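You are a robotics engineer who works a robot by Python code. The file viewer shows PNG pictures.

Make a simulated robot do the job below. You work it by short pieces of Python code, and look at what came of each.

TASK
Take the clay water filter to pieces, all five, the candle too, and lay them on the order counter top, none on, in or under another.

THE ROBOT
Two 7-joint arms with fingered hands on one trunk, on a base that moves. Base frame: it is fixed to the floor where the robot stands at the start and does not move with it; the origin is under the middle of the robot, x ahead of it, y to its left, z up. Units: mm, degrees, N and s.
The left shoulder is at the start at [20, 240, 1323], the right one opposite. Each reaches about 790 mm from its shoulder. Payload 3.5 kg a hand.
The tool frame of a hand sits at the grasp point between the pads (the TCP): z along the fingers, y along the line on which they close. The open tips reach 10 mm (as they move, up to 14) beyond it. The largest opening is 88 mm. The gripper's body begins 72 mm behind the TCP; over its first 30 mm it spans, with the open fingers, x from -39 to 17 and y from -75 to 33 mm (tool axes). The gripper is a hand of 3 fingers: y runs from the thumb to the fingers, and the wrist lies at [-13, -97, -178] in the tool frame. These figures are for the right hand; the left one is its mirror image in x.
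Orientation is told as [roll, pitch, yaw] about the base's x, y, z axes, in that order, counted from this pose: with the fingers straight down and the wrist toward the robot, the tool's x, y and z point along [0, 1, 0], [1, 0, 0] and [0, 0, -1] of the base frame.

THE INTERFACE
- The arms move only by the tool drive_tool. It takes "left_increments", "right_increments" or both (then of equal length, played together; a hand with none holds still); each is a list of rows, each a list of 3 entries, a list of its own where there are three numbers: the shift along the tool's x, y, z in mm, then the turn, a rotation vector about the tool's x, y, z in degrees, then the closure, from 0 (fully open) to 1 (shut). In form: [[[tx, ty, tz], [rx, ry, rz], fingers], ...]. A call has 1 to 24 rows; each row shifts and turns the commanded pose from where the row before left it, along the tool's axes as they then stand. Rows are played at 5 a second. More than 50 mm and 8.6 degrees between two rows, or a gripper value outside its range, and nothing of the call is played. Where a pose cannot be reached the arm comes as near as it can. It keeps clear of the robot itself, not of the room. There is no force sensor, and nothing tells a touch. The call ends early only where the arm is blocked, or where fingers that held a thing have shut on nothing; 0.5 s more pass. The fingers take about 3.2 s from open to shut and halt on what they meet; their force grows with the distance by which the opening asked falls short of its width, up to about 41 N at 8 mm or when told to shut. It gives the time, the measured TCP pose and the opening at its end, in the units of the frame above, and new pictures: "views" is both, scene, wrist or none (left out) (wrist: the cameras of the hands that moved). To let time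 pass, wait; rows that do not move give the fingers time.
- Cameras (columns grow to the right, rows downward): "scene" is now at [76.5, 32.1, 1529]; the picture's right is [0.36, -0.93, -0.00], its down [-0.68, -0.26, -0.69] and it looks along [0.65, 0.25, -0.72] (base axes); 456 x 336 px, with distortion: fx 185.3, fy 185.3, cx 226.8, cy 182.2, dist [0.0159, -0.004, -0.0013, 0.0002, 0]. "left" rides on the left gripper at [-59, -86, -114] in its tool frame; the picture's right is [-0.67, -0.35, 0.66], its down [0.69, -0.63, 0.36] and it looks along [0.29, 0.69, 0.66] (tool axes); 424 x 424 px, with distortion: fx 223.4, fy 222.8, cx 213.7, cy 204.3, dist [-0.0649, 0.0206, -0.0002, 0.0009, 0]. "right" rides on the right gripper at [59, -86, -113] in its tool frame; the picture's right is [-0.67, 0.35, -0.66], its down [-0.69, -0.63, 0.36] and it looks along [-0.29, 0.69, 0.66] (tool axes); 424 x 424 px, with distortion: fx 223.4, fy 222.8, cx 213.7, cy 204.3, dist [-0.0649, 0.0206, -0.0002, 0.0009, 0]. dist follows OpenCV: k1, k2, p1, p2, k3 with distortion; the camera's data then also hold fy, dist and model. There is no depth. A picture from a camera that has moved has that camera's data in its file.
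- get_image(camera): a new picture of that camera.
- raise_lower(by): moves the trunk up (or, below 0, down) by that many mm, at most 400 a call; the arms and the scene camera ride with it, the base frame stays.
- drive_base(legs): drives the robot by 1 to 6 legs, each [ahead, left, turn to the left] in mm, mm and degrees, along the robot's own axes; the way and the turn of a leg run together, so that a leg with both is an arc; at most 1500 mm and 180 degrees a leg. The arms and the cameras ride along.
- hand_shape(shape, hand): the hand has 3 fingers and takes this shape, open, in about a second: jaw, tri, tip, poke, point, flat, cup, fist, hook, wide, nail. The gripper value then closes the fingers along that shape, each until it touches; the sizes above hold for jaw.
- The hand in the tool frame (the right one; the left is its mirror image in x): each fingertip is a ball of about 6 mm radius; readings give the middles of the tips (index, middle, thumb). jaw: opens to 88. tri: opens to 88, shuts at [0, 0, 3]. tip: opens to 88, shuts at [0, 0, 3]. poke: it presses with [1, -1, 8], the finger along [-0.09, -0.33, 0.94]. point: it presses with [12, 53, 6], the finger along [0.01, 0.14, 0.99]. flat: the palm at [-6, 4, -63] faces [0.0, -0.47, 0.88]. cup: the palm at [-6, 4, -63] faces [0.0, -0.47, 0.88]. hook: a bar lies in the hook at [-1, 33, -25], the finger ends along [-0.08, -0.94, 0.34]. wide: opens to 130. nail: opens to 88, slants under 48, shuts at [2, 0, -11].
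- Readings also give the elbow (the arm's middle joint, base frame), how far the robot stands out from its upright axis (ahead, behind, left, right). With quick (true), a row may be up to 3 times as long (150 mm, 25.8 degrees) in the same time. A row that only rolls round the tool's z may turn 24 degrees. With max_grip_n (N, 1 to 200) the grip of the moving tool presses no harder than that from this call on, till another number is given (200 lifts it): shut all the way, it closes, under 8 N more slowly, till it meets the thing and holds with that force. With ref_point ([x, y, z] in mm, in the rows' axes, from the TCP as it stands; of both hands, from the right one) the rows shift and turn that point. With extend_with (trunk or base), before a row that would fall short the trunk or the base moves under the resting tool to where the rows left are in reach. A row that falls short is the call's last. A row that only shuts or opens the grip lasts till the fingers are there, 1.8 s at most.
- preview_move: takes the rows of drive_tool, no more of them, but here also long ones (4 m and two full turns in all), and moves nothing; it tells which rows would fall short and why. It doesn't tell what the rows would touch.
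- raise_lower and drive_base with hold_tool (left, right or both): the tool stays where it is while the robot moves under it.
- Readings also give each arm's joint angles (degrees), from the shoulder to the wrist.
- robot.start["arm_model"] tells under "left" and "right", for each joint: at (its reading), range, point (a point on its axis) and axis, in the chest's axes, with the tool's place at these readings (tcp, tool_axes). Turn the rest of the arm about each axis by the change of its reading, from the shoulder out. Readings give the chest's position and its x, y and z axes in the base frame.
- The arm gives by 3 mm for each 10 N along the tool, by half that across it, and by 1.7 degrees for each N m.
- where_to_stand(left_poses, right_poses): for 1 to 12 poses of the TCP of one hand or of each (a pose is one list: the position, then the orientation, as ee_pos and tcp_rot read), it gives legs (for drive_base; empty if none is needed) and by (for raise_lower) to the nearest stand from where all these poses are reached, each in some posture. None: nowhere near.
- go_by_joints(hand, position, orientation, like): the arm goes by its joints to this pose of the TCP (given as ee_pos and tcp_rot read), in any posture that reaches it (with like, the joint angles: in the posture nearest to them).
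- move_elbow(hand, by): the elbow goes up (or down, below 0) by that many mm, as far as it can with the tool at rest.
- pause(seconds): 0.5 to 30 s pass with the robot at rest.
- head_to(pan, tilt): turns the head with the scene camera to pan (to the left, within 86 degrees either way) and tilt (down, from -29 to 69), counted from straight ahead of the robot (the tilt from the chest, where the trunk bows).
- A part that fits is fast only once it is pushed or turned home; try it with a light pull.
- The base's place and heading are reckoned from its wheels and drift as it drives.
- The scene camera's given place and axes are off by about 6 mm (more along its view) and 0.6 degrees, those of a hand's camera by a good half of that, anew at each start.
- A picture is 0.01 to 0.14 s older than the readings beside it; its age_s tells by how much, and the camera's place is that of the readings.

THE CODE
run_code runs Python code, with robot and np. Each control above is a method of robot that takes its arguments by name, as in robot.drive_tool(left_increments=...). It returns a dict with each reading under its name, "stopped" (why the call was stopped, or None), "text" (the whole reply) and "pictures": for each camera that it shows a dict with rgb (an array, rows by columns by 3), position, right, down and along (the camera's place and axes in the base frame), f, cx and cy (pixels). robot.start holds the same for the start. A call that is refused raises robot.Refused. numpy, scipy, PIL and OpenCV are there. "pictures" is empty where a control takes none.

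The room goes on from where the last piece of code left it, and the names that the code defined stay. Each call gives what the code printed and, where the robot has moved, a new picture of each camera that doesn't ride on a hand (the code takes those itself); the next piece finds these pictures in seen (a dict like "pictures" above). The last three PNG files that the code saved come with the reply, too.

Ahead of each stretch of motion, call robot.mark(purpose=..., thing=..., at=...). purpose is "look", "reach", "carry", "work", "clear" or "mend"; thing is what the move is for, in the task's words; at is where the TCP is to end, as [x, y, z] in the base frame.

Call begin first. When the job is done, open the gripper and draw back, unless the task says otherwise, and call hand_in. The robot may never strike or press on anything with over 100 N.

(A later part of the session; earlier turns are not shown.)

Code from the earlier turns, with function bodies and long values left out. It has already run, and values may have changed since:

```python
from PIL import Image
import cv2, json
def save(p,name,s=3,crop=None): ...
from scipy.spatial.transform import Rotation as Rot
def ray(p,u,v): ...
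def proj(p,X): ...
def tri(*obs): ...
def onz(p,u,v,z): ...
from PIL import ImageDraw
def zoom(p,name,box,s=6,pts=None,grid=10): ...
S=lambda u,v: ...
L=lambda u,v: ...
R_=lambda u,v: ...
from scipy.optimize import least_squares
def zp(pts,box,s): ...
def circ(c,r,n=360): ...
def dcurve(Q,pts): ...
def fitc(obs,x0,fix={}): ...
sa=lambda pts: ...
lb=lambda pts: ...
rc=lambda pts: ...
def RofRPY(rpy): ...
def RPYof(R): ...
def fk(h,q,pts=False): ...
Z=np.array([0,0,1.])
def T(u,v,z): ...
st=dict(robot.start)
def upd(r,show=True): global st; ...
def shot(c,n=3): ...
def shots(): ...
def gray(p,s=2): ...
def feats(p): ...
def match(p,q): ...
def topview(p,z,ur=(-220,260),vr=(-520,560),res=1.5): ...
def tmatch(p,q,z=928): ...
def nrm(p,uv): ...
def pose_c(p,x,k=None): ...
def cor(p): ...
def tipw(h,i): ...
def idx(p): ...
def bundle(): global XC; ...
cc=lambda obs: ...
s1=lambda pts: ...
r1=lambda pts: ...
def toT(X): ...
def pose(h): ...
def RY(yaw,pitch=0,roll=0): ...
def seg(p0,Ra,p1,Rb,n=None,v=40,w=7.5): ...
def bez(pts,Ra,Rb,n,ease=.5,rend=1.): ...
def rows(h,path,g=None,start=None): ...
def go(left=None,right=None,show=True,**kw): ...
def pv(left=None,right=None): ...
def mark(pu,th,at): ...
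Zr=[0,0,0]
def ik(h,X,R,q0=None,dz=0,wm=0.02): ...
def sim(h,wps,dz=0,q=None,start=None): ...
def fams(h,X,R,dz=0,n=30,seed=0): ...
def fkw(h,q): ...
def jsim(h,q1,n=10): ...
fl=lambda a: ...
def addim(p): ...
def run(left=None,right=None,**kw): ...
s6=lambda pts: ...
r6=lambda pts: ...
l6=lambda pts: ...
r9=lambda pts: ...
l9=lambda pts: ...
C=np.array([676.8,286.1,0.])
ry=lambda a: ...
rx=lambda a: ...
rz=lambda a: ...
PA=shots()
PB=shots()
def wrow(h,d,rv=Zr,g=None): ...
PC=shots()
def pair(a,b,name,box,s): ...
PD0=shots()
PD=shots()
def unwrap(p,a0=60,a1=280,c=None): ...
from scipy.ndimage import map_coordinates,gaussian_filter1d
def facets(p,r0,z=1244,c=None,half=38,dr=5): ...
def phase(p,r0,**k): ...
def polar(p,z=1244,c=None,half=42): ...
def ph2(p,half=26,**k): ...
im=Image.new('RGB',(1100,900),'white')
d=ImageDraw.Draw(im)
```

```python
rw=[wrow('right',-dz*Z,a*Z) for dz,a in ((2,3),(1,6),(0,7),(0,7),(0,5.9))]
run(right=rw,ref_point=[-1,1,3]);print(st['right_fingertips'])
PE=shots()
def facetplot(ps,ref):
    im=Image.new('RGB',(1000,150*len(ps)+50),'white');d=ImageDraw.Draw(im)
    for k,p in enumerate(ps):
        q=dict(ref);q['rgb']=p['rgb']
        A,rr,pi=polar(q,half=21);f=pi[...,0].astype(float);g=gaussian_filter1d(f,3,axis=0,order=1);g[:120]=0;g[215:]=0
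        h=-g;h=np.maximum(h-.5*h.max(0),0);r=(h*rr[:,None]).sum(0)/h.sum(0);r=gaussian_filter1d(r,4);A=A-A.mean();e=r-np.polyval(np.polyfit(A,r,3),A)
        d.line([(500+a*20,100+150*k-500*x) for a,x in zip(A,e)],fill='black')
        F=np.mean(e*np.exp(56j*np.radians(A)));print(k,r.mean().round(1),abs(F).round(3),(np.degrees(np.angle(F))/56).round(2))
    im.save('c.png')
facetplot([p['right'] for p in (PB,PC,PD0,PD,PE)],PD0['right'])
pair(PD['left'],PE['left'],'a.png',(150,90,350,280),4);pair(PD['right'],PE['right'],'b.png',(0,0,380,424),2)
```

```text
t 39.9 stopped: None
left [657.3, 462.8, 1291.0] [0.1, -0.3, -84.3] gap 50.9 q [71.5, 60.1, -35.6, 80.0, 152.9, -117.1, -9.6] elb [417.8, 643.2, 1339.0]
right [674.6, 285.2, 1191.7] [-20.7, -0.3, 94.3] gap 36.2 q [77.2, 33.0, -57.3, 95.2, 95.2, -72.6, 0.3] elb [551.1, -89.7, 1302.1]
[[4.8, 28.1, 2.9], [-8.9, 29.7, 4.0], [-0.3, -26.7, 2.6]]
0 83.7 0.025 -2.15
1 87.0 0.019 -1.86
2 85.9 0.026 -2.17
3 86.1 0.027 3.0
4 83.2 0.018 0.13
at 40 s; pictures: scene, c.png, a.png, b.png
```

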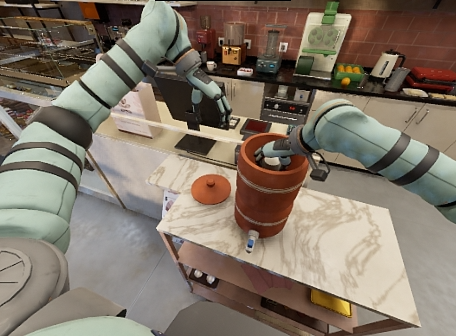

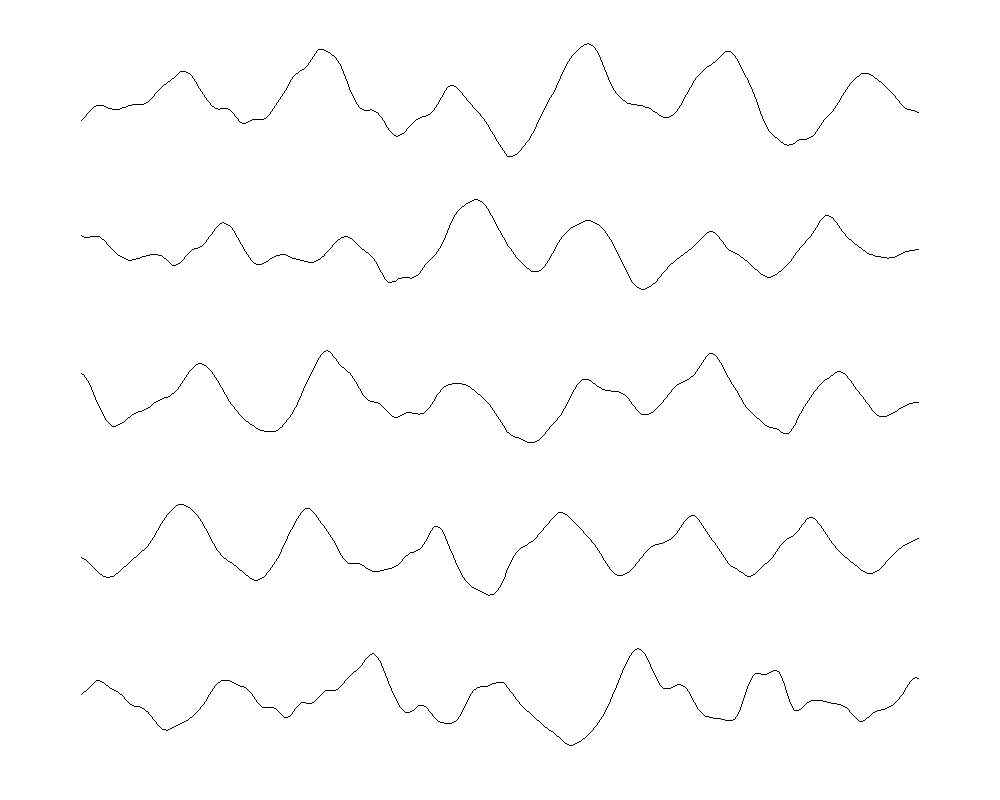

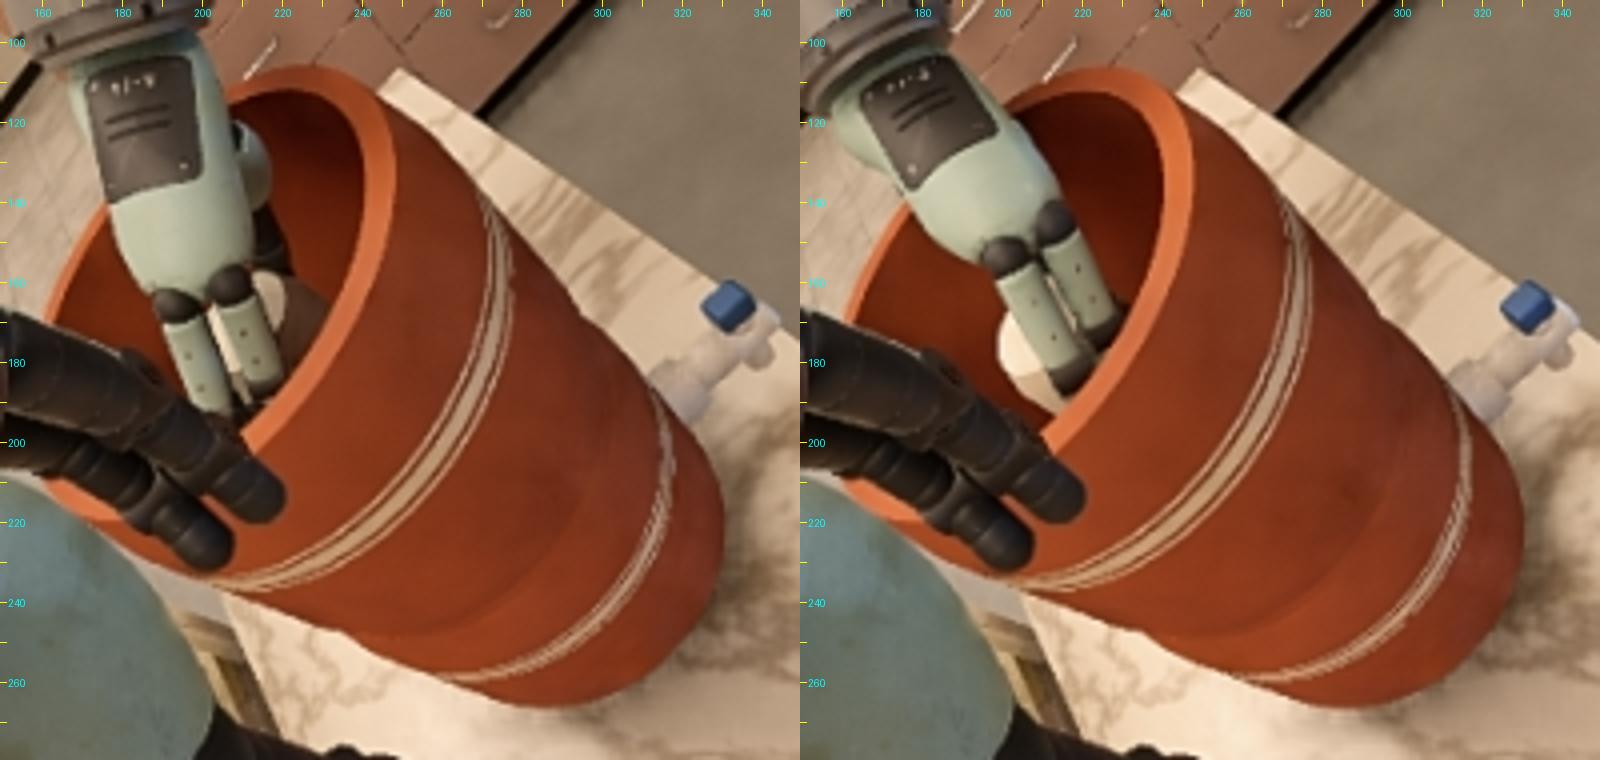

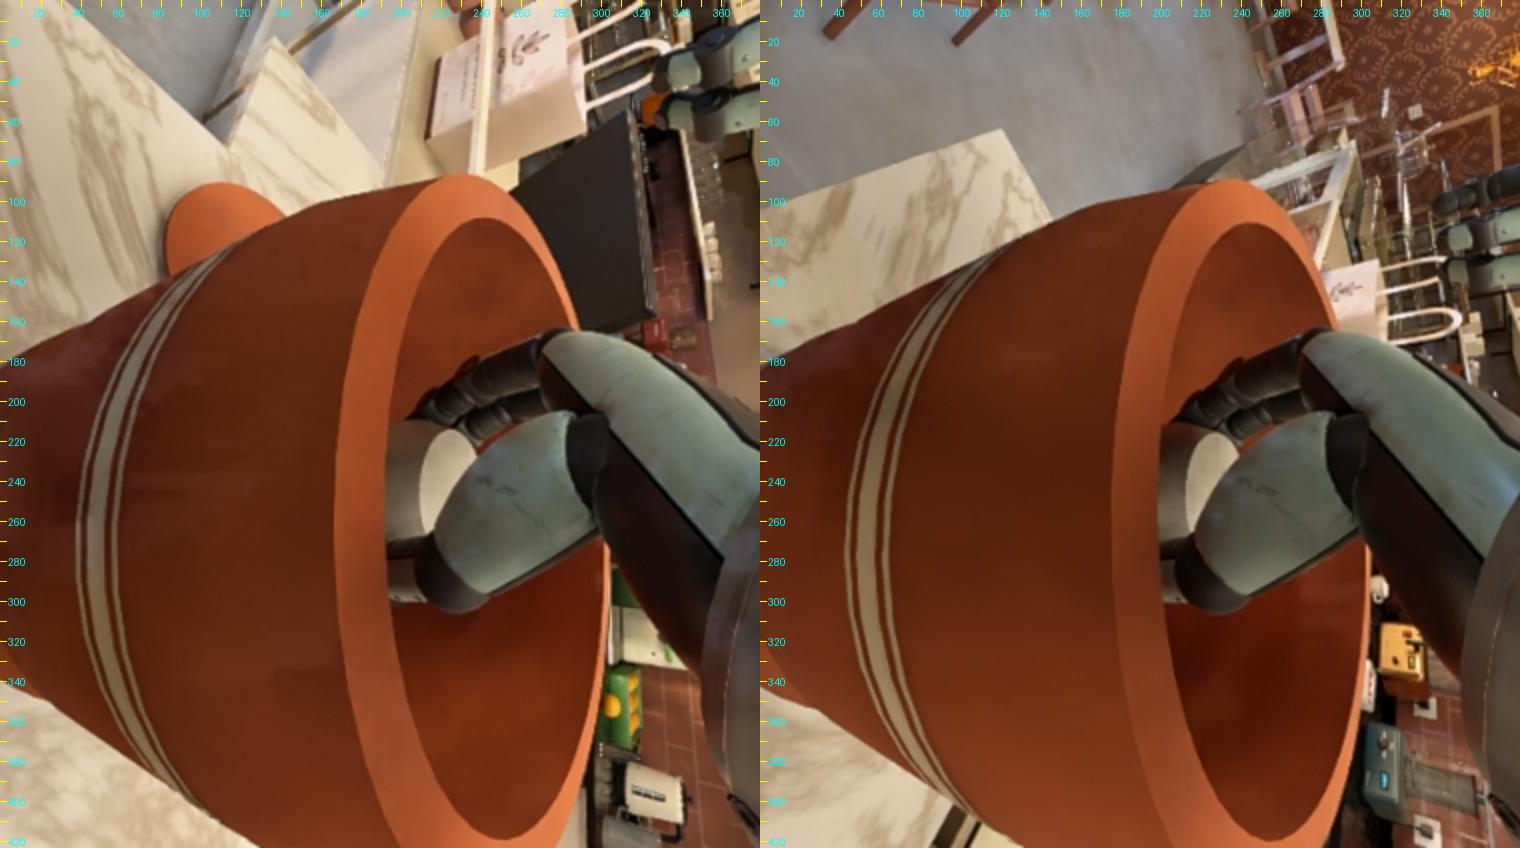

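```python
p,R=pose('right')
sim('right',[(p,rz(a)@R) for a in (20,40,60,80,100)])
rw=[wrow('right',dz*Z,a*Z) for dz,a in ((0,5),(0,8),(0,8),(0,8),(0,7),(0,5.8))]
run(right=rw,ref_point=[-1,1,3]);print(st['right_fingertips'])
PF=shots()
facetplot([p['right'] for p in (PD0,PD,PE,PF)],PD0['right'])
def edges(p):
    f=p['rgb'].astype(float)
    def e(row,lo,hi,ch):
        g=np.gradient(f[row-3:row+4,:,ch].mean(0))[lo:hi];g=np.maximum(g-.4*g.max(),0);return round(float((g*np.arange(lo,hi)).sum()/g.sum()),2)
    t=e(246,205,222,2)
    return e(246,180,int(t)-5,2),t
for p in (PB,PC,PD0,PD,PE,PF): print(edges(p['right']))
pair(PE['left'],PF['left'],'a.png',(150,90,350,280),4);pair(PE['right'],PF['right'],'b.png',(0,0,380,424),2)
```

```text
[  -2.3   -0.7 1191.7] [-21.  -0. 114.] [ 74.  30. -51.  86. 112. -79. -29.] 0.0 elb [ 350. -298.  -32.]
[  -2.3   -0.7 1191.7] [-21.  -0. 134.] [ 75.  25. -47.  74. 129. -94. -49.] 0.0 elb [ 354. -272.  -35.]
[  -2.3   -0.7 1191.7] [-21.  -0. 154.] [  79.   18.  -45.   58.  143. -114.  -64.] 0.0 elb [ 358. -232.  -24.]
[  -2.3   -0.7 1191.7] [-21.  -0. 174.] [  87.    8.  -44.   35.  158. -140.  -73.] 0.0 elb [ 354. -172.    3.]
[  -2.3   -0.7 1191.7] [ -21.   -0. -166.] [  97.   -3.  -39.    7.  164. -164.  -84.] 13.4 elb [ 329. -103.   42.]
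t 41.4 stopped: None
left [656.9, 461.4, 1291.7] [0.1, -0.3, -84.3] gap 50.9 q [71.5, 60.1, -35.6, 80.1, 152.9, -117.1, -9.6] elb [417.8, 643.2, 1339.0]
right [677.3, 285.6, 1192.4] [-20.7, -0.4, 136.3] gap 36.2 q [76.6, 25.5, -49.5, 73.1, 132.0, -93.2, -52.1] elb [555.3, -54.7, 1290.9]
[[4.8, 28.1, 2.9], [-8.9, 29.7, 4.0], [0.7, -26.6, 2.4]]
0 85.9 0.026 -2.17
1 86.1 0.027 3.0
2 83.2 0.018 0.13
code32:10: RuntimeWarning: invalid value encountered in divide
  h=-g;h=np.maximum(h-.5*h.max(0),0);r=(h*rr[:,None]).sum(0)/h.sum(0);r=gaussian_filter1d(r,4);A=A-A.mean();e=r-np.polyval(np.polyfit(A,r,3),A)
3 nan nan nan
(197.82, 212.18)
(189.37, 207.6)
(192.73, 209.36)
(191.47, 209.36)
(198.51, 212.39)
(199.86, 212.41)
at 41 s; pictures: scene, c.png, a.png, b.png
```

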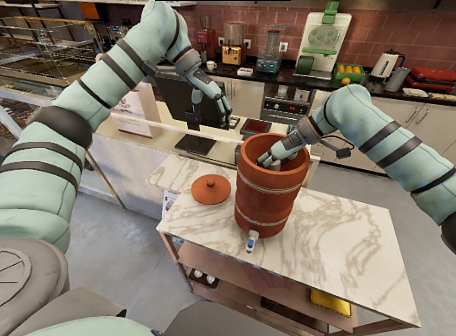

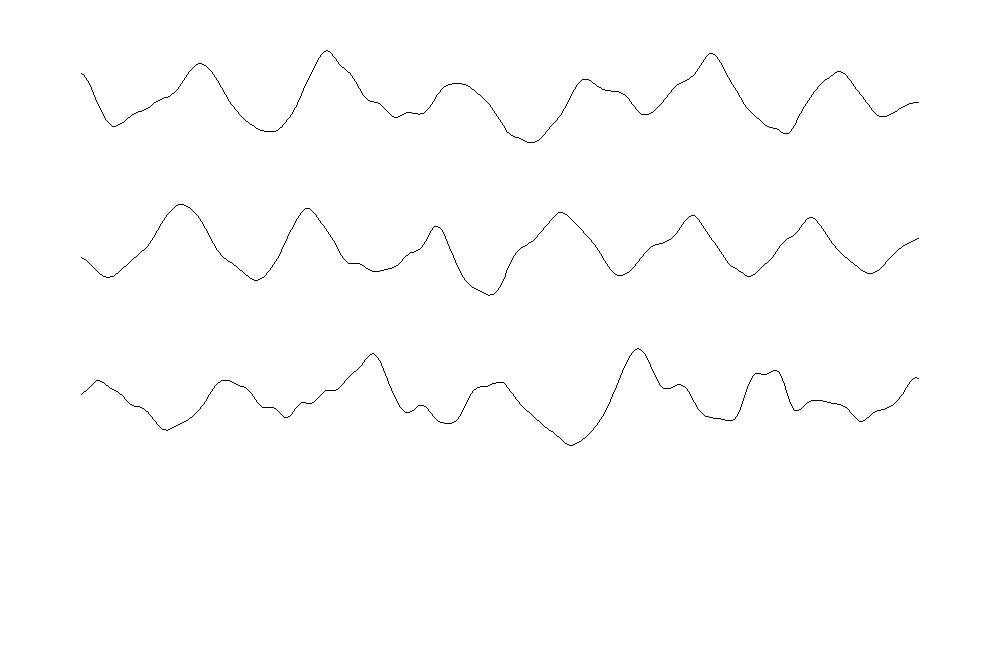

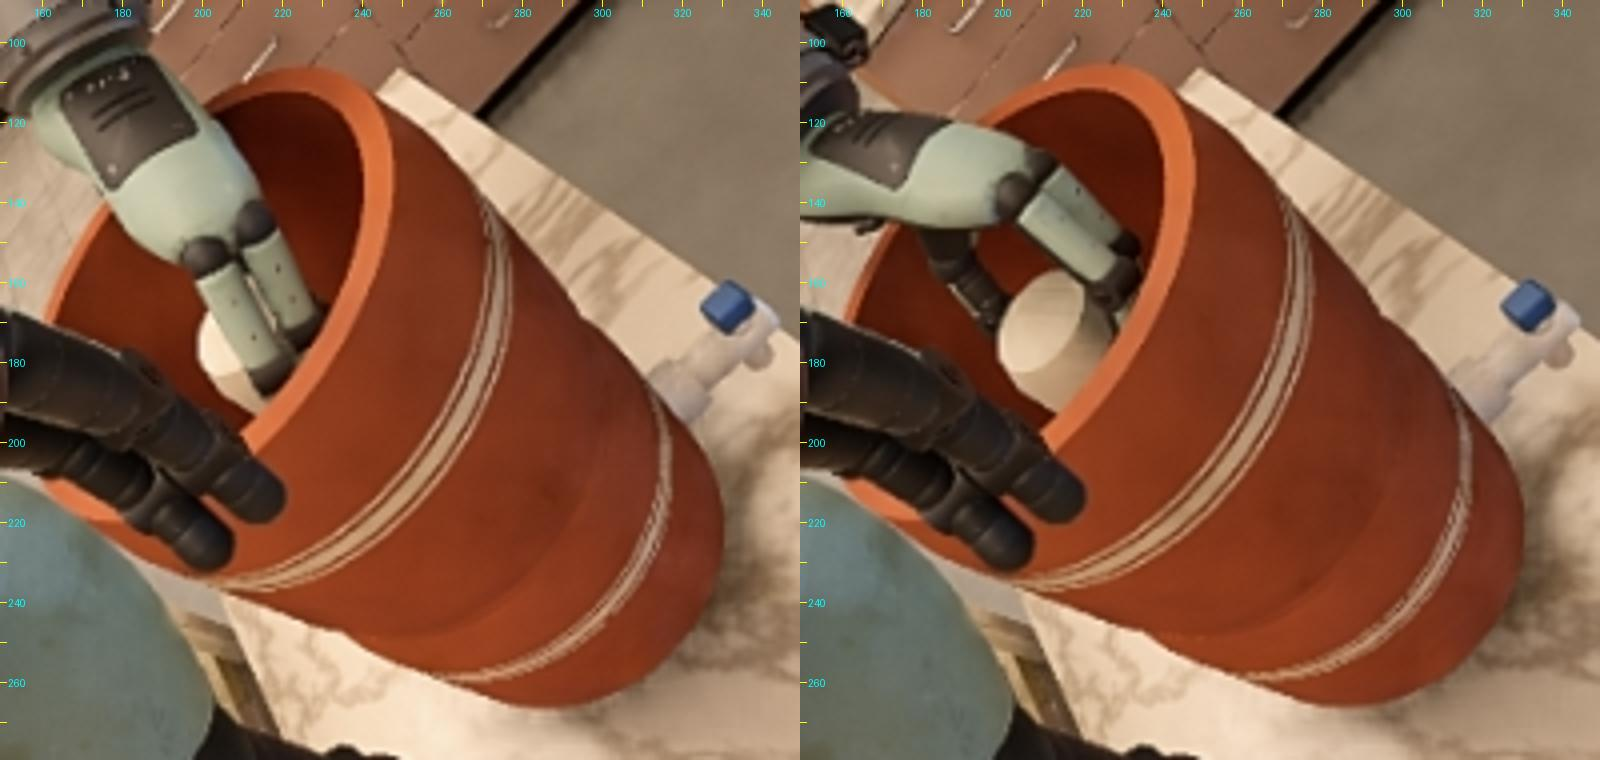

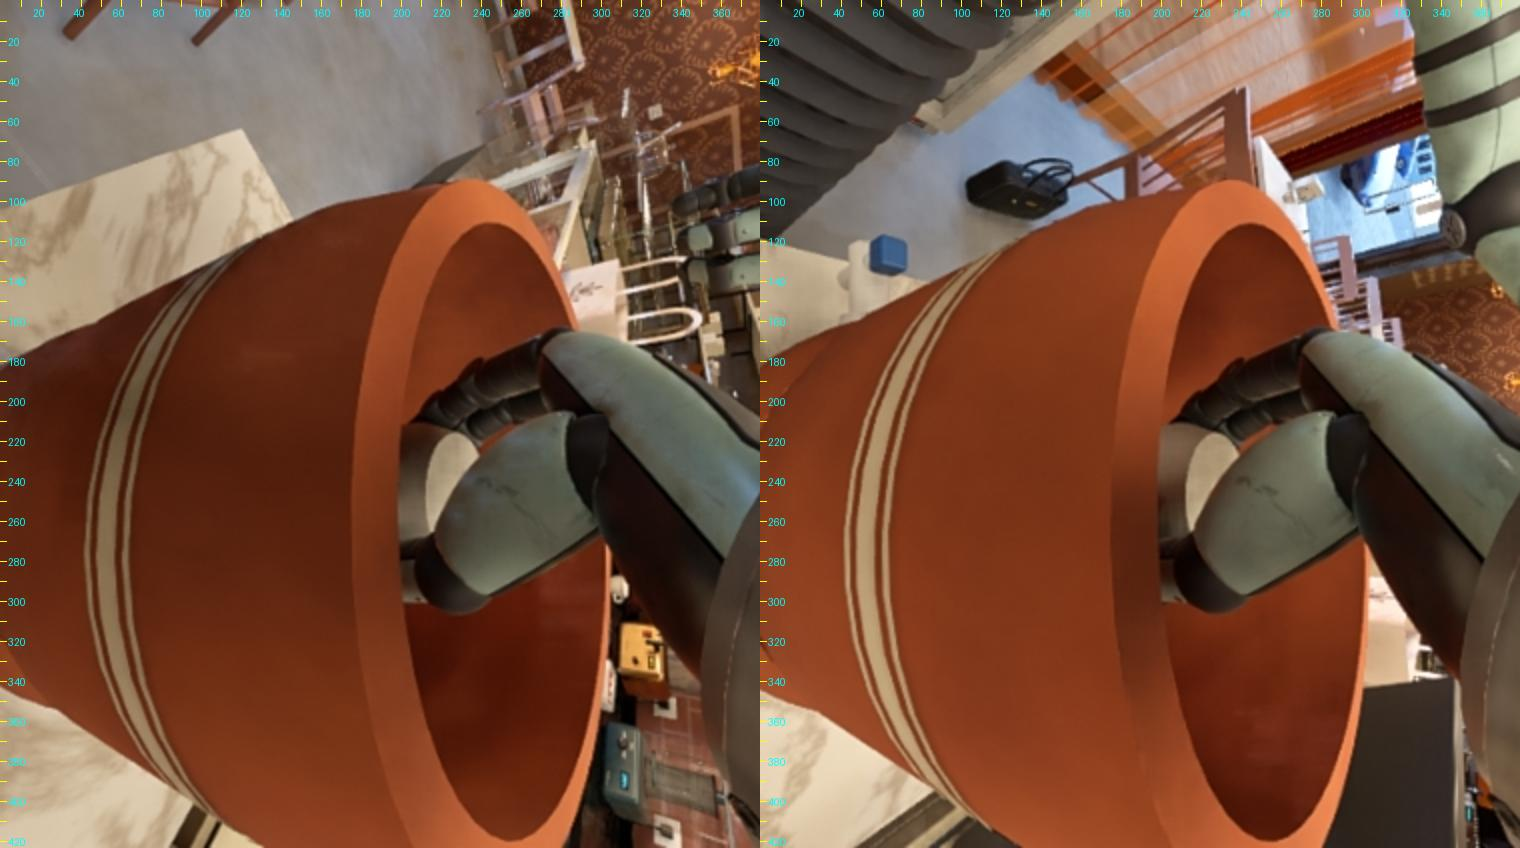

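```python
mark('work','candle',T(0,0,1390))
go(right=[wrow('right',2.75*Z)]*4);print(st['right_fingertips'])
PG=shots();print(edges(PG['right']))
pair(PF['left'],PG['left'],'a.png',(150,90,350,280),4);pair(PF['right'],PG['right'],'b.png',(0,0,380,424),2)
```

```text
t 42.4 stopped: None
left [660.8, 461.4, 1291.7] [0.0, -0.2, -84.3] gap 50.9 q [71.5, 60.3, -35.5, 80.4, 153.0, -117.0, -9.5] elb [414.9, 645.1, 1339.6]
right [679.6, 283.3, 1195.1] [-20.3, -0.1, 136.4] gap 36.0 q [77.3, 25.6, -49.5, 72.9, 132.4, -93.9, -51.6] elb [557.5, -53.9, 1292.2]
[[4.8, 28.1, 2.9], [-8.8, 27.9, 4.5], [2.7, -26.5, 2.8]]
(187.44, 207.92)
at 42 s; pictures: scene, a.png, b.png
```

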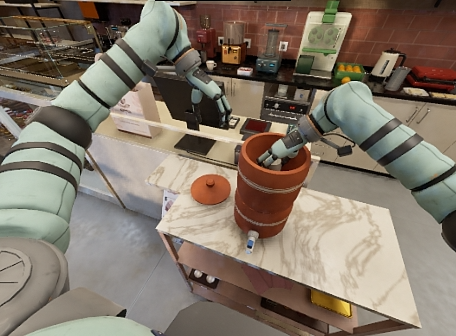

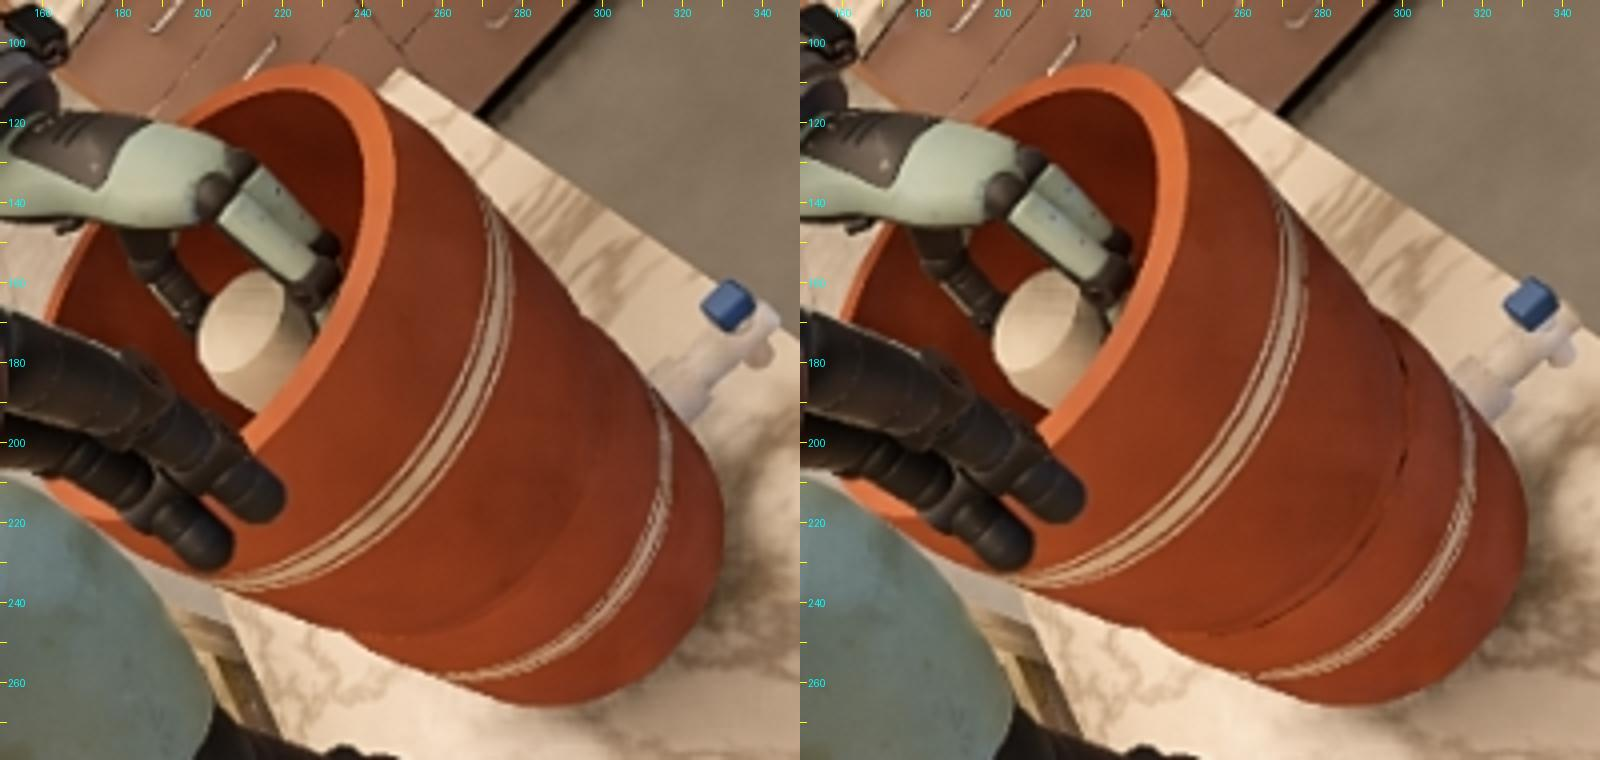

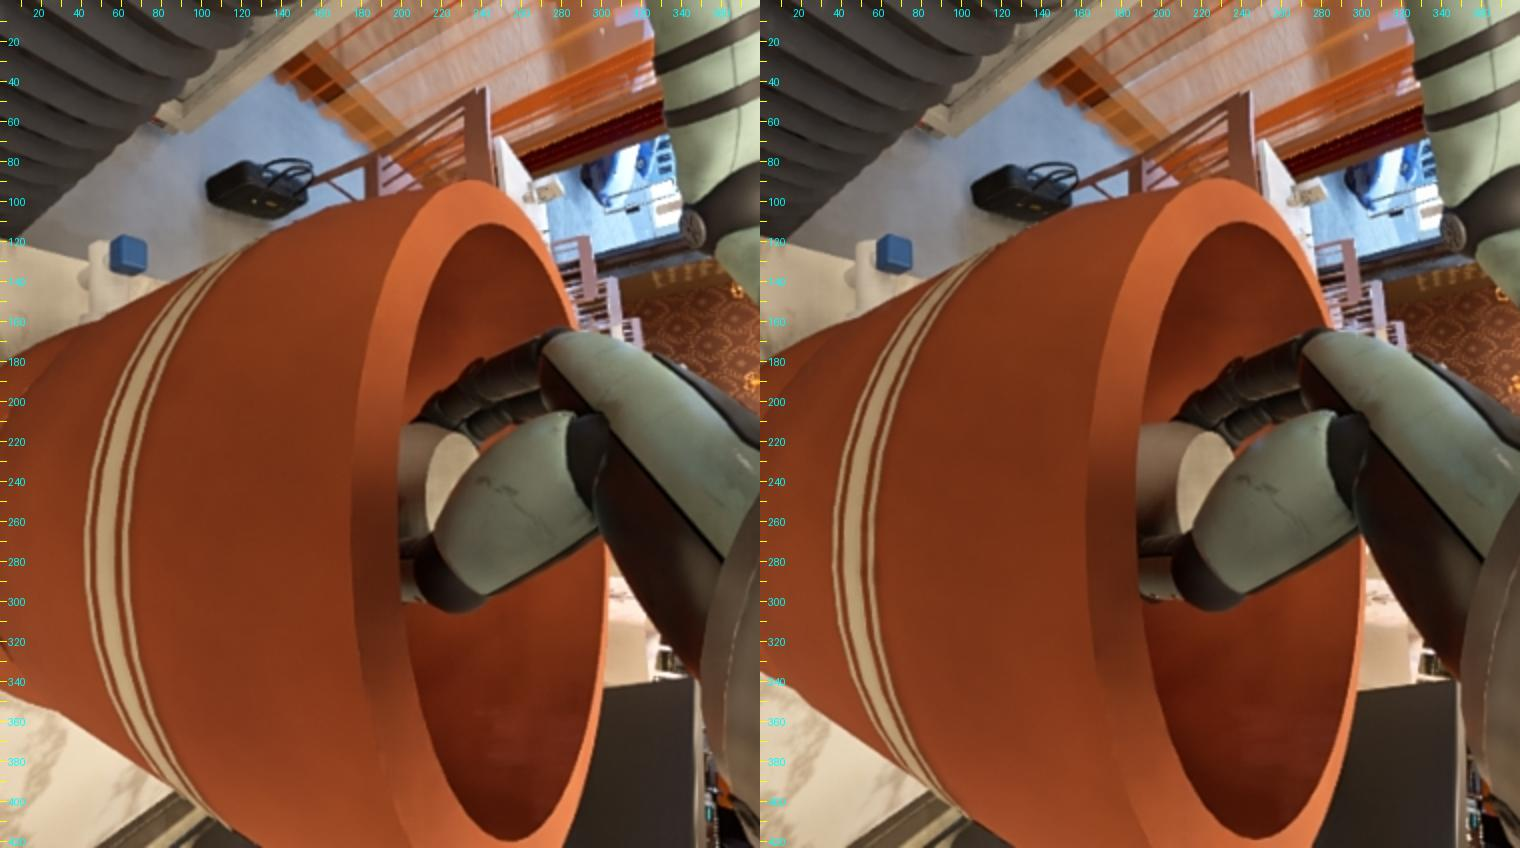

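```python
def edgepts(p,X,Nn,w=3.,ch=None):
    # X points on the model circle, Nn outward normals; find strongest colour edge along the normal
    f=p['rgb'].astype(float);a=proj(p,X);tn=np.gradient(a,axis=0);n=np.c_[tn[:,1],-tn[:,0]];n/=np.linalg.norm(n,axis=1)[:,None]
    s=np.arange(-w,w+.01,.1);Q=a[:,None]+s[None,:,None]*n[:,None]
    g=np.sqrt(sum(gaussian_filter1d(map_coordinates(f[...,c],[Q[...,1],Q[...,0]],order=3),3,axis=1,order=1)**2 for c in range(3)))
    m=g.max(1);h=np.maximum(g-.7*m[:,None],0);o=(h*s).sum(1)/h.sum(1)
    return a+o[:,None]*n,m
def arc(c,r,a0,a1,n=40):
    a=np.radians(np.linspace(a0,a1,n));return np.stack([c[0]+r*np.cos(a),c[1]+r*np.sin(a),0*a+c[2]],1)
def rise(p,name=None):
    p=cor(p);a0=np.degrees(np.arctan2(*(p['position']-C)[[1,0]]))
    x=np.array([C[0],C[1],1244.,0,0]);
    def model(x,dz,r,aa,n=40):
        Q=arc([0,0,dz],r,a0+aa[0],a0+aa[1],n);return Q@Rot.from_rotvec([x[3],x[4],0],degrees=True).as_matrix().T+x[:3]
    parts=[(0,77.2,(-125,-15)),(0,77.2,(15,125)),(0,87,(-45,-8))]
    for w in (10,4,2):
        E=[edgepts(p,model(x,*k),None,w)[0] for k in parts]
        x=least_squares(lambda x:np.r_[np.concatenate([dcurve(proj(p,model(x,k[0],k[1],(-180,179),180)),e) for k,e in zip(parts,E)]),.1*x[3:]],x,loss='cauchy',f_scale=.5).x
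    d=np.array([-30.])
    for w in (5,2):
        e=edgepts(p,model(x,d[0],21.5,(-100,50)),None,w)[0]
        d=least_squares(lambda d:dcurve(proj(p,model(x,d[0],21.5,(-180,179),180)),e),d,loss='cauchy',f_scale=.5).x
    return x.round(2),d.round(2)
for n,p in zip('A B C D0 D E F G'.split(),(PA,PB,PC,PD0,PD,PE,PF,PG)): print(n,rise(p['right']))
```

```text
A (array([ 678.03,  286.16, 1243.76,   -0.07,   -1.35]), array([-32.44]))
B (array([ 677.42,  285.09, 1242.71,   -0.17,    0.19]), array([-30.42]))
C (array([ 677.84,  285.85, 1244.19,    0.46,    0.07]), array([-30.47]))
D0 (array([ 678.9 ,  285.28, 1242.85,   -0.1 ,    0.12]), array([-30.5]))
D (array([ 676.21,  286.69, 1244.43,   -0.05,   -1.67]), array([-32.44]))
code35:7: RuntimeWarning: invalid value encountered in divide
  m=g.max(1);h=np.maximum(g-.7*m[:,None],0);o=(h*s).sum(1)/h.sum(1)
Traceback (most recent call last):
  File "code35", line 25, in <module>
    for n,p in zip('A B C D0 D E F G'.split(),(PA,PB,PC,PD0,PD,PE,PF,PG)): print(n,rise(p['right']))
                                                                                   ~~~~^^^^^^^^^^^^
  File "code35", line 19, in rise
    x=least_squares(lambda x:np.r_[np.concatenate([dcurve(proj(p,model(x,k[0],k[1],(-180,179),180)),e) for k,e in zip(parts,E)]),.1*x[3:]],x,loss='cauchy',f_scale=.5).x
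      ~~~~~~~~~~~~~^^^^^^^^^^^^^^^^^^^^^^^^^^^^^^^^^^^^^^^^^^^^^^^^^^^^^^^^^^^^^^^^^^^^^^^^^^^^^^^^^^^^^^^^^^^^^^^^^^^^^^^^^^^^^^^^^^^^^^^^^^^^^^^^^^^^^^^^^^^^^^^^^^^
ValueError: Residuals are not finite in the initial point.
at 42 s; pictures: none, as the robot has not moved
```

```python
def rise2(img,ref,x,d0=-30.4):
    p=dict(cor(ref));p['rgb']=img['rgb'];a0=np.degrees(np.arctan2(*(p['position']-C)[[1,0]]));x=np.array(x,float)
    def model(x,dz,r,aa,n=40):
        Q=arc([0,0,dz],r,a0+aa[0],a0+aa[1],n);return Q@Rot.from_rotvec([x[3],x[4],0],degrees=True).as_matrix().T+x[:3]
    parts=[(0,77.2,(-125,-5)),(0,77.2,(5,100))]
    for w in (4,3,2):
        E=[edgepts(p,model(x,*k),None,w)[0] for k in parts];E=[e[np.isfinite(e).all(1)] for e in E]
        r=least_squares(lambda x:np.r_[np.concatenate([dcurve(proj(p,model(x,k[0],k[1],(-180,179),180)),e) for k,e in zip(parts,E)]),.1*x[3:]],x,loss='cauchy',f_scale=.5);x=r.x
    d=np.array([d0])
    for w in (4,2):
        e=edgepts(p,model(x,d[0],21.5,(-100,50)),None,w)[0]
        d=least_squares(lambda d:dcurve(proj(p,model(x,d[0],21.5,(-180,179),180)),e),d,loss='cauchy',f_scale=.5).x
    return x.round(2),d.round(2),np.median(abs(r.fun)).round(2)
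xB=[677.42,285.09,1242.71,-.17,.19];xC=[677.84,285.85,1244.19,.46,.07];xD=[678.9,285.28,1242.85,-.1,.12]
for n,p,ref,x in (('A',PA,PB,xB),('B',PB,PB,xB),('C',PC,PC,xC),('D0',PD0,PD0,xD),('D',PD,PD0,xD),('E',PE,PB,xB),('F',PF,PB,xB),('G',PG,PC,xC)): print(n,rise2(p['right'],ref['right'],x))
```

```text
A (array([ 677.37,  285.  , 1242.44,   -0.11,    0.32]), array([-30.6]), np.float64(0.07))
B (array([ 677.55,  284.87, 1242.72,   -0.09,    0.19]), array([-30.59]), np.float64(0.08))
C (array([ 677.96,  285.64, 1244.19,    0.55,    0.06]), array([-30.61]), np.float64(0.07))
D0 (array([ 679.02,  285.07, 1242.84,   -0.01,    0.13]), array([-30.63]), np.float64(0.08))
D (array([ 679.03,  285.84, 1242.77,    0.09,    0.14]), array([-30.4]), np.float64(0.06))
E (array([ 677.84,  284.79, 1242.11,    0.05,    0.63]), array([-30.03]), np.float64(0.06))
F (array([ 677.82,  284.61, 1241.9 ,    0.09,    0.66]), array([-29.78]), np.float64(0.08))
G (array([ 678.41,  286.45, 1243.59,   -0.1 ,    0.19]), array([-29.84]), np.float64(0.06))
at 42 s; pictures: none, as the robot has not moved
```

```python
mark('work','candle',T(0,0,1194))
rw=[wrow('right',dz*Z,a*Z) for dz,a in ((-4,0),(-2.5,3),(0,7),(0,8),(0,8),(0,6),(0,3))]
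run(right=rw,ref_point=[-1,1,3]);print(st['right_fingertips'])
PH=shots()
print(rise2(PH['right'],PD0['right'],xD,-29.5))
pair(PG['right'],PH['right'],'b.png',(0,0,380,424),2)
p,R=pose('right')
sim('right',[(p,rz(-a)@R) for a in (60,120,150,165,180)])
```

```text
t 44.2 stopped: None
left [657.6, 461.2, 1292.2] [0.1, -0.2, -84.3] gap 50.9 q [71.6, 60.3, -35.6, 80.2, 153.1, -117.1, -9.5] elb [415.0, 643.8, 1338.8]
right [678.5, 283.4, 1194.0] [-20.6, -0.3, 171.3] gap 35.8 q [86.4, 11.1, -47.1, 39.0, 158.1, -133.7, -72.8] elb [547.1, 33.6, 1321.3]
[[4.8, 28.1, 2.9], [-8.8, 27.9, 4.5], [1.6, -28.1, 3.4]]
(array([ 679.8 ,  284.63, 1241.95,    0.09,    0.61]), array([-29.43]), np.float64(0.08))
[   1.4   -2.9 1194. ] [-21.  -0. 111.] [ 71.  26. -44.  87. 107. -86. -22.] 0.0 elb [ 348. -287.  -54.]
[   1.4   -2.9 1194. ] [-21.  -0.  51.] [  78.   23.  -56.   98.   77. -104.   62.] 0.0 elb [ 357. -258.  -26.]
[   1.4   -2.9 1194. ] [-21.  -0.  21.] [  88.   17.  -65.   88.   88. -125.  102.] 0.0 elb [ 360. -210.   13.]
[   1.4   -2.9 1194. ] [-21.  -0.   6.] [  95.   14.  -71.   80.   99. -131.  119.] 0.0 elb [ 355. -182.   40.]
[   1.4   -2.9 1194. ] [-21.  -0.  -9.] [ 102.   10.  -79.   70.  112. -133.  132.] 0.0 elb [ 346. -152.   66.]
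at 44 s; pictures: scene, b.png
```

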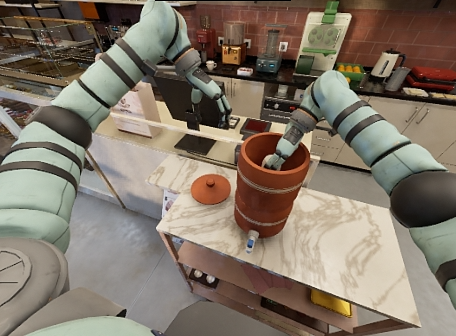

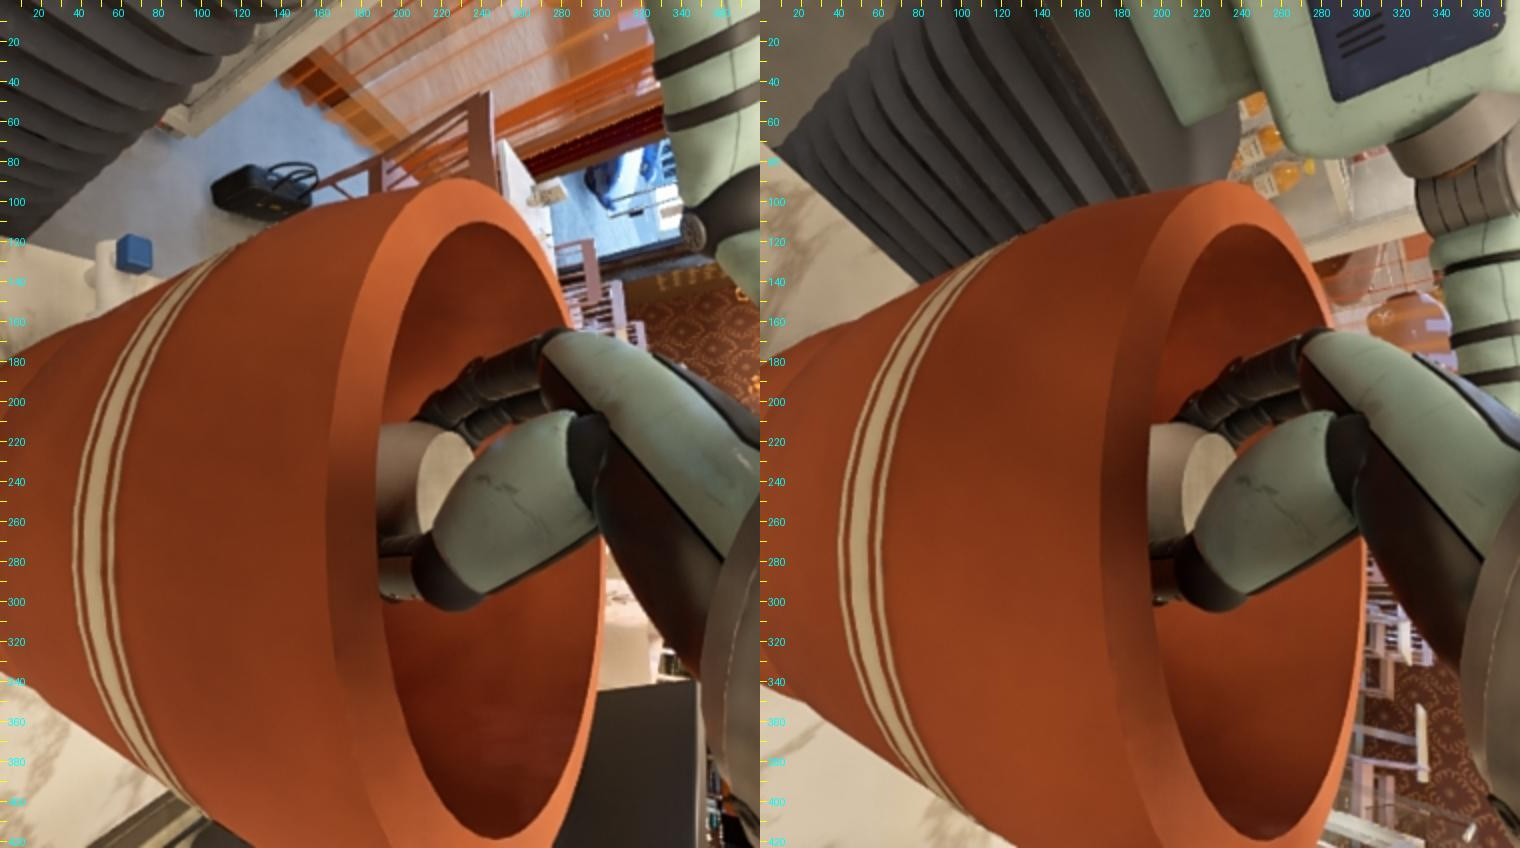

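```python
CA=np.array([677.2,285.8,0])
def cpose(yaw,z): 
    R=RY(yaw)@ry(-20);return CA+z*Z-R@np.array([-1,0,3]),R
def ease(n,e=.5):
    x=np.arange(1,n+1)/n;return (1-e)*x+e*(3*x*x-2*x**3)
def ramp(total,mx=8.2):
    n=int(np.ceil(abs(total)/mx))+1;w=np.ones(n);w[0]=w[-1]=.5;return np.cumsum(w)/w.sum()
def regrip(y1,z):
    go(right=[[Zr,Zr,.18]],show=False);print('open',st['right_finger_gap'],st['right_ee_pos'])
    y0=st['right_tcp_rot'][2]-5.6;off=pose('right')[0]-cpose(y0,z)[0]
    path=[(cpose(y0+(y1-y0)*t,z)[0]+off*(1-t),cpose(y0+(y1-y0)*t,z)[1]) for t in ramp(y1-y0)]
    run(right=rows('right',path),show=False);print('back',st['right_ee_pos'],st['right_tcp_rot'])
    go(right=[[Zr,Zr,1.]],max_grip_n=25);print(st['right_fingertips'])
mark('reach','candle',cpose(5,1190.5)[0])
regrip(5,1190.5)
PI=shots();print(rise2(PI['right'],PB['right'],xB,-29.5))
pair(PH['right'],PI['right'],'b.png',(0,0,380,424),2)
```

```text
open 73.4 [678.0, 285.0, 1195.7]
back [677.2, 286.2, 1192.4] [-20.2, 0.2, 10.6]
t 52.7 stopped: None
left [656.7, 460.5, 1292.8] [0.1, -0.2, -84.3] gap 50.9 q [71.5, 60.1, -35.6, 80.0, 152.9, -117.1, -9.6] elb [415.0, 643.8, 1338.8]
right [677.1, 286.1, 1191.9] [-20.2, 0.2, 10.8] gap 38.9 q [97.0, 16.3, -75.4, 83.3, 98.0, -121.9, 113.6] elb [550.0, 27.6, 1371.3]
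[[3.6, 30.3, 2.6], [-9.7, 29.0, 3.6], [-0.5, -27.4, 3.1]]
(array([ 676.58,  286.89, 1242.01,   -0.11,   -0.02]), array([-29.41]), np.float64(0.09))
at 53 s; pictures: scene, b.png
```

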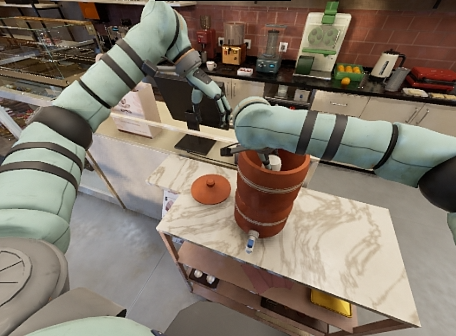

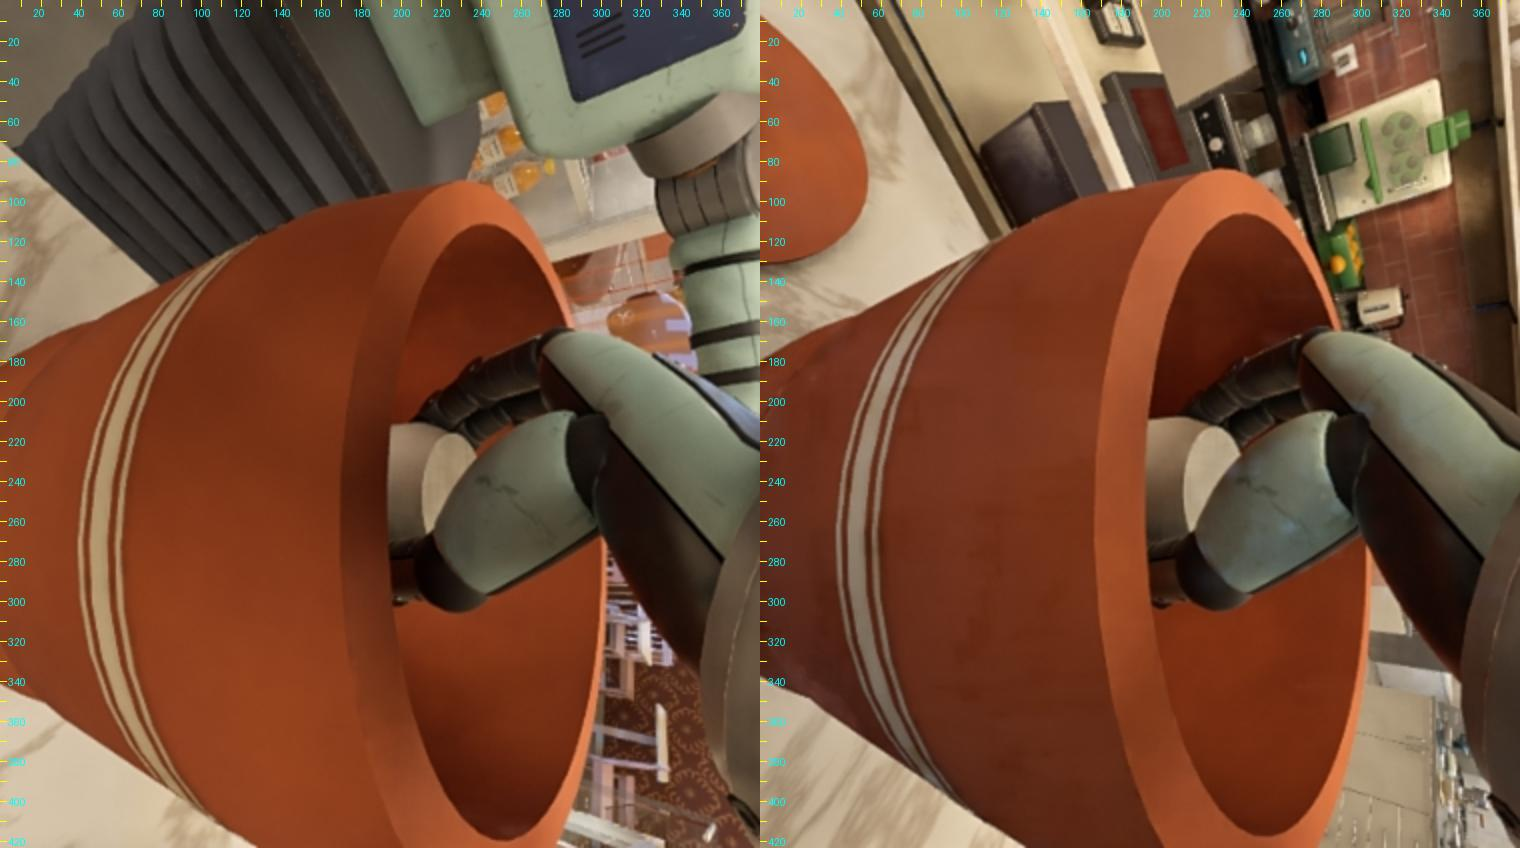

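```python
def stroke(a=158,bias=4.,ref=[-1,1.6,3]):
    t=ramp(a);dt=np.diff(np.r_[0,t]);b=np.zeros(len(t));b[-4:]=bias/4
    run(right=[wrow('right',(3*a/360*d+bb)*Z,a*d*Z) for d,bb in zip(dt,b)],ref_point=ref);print(st['right_fingertips'])
mark('work','candle',cpose(163,1193)[0])
stroke()
PJ=shots();print(rise2(PJ['right'],PC['right'],xC,-28))
pair(PI['right'],PJ['right'],'b.png',(0,0,380,424),2);pair(PH['left'],PJ['left'],'a.png',(150,90,350,280),4)
```

```text
t 57.3 stopped: None
left [657.2, 460.8, 1292.7] [0.1, -0.3, -84.3] gap 50.9 q [71.5, 60.2, -35.6, 80.4, 152.9, -117.0, -9.4] elb [412.6, 643.5, 1340.5]
right [680.9, 282.6, 1194.7] [-20.5, 0.2, 168.5] gap 38.2 q [85.5, 13.4, -48.6, 43.5, 156.1, -128.7, -72.2] elb [549.8, 22.6, 1321.8]
[[4.6, 29.4, 3.5], [-9.0, 28.6, 4.3], [2.2, -26.1, 2.4]]
(array([ 676.24,  287.69, 1244.09,    0.48,    1.4 ]), array([-28.49]), np.float64(0.52))
at 57 s; pictures: scene, b.png, a.png
```

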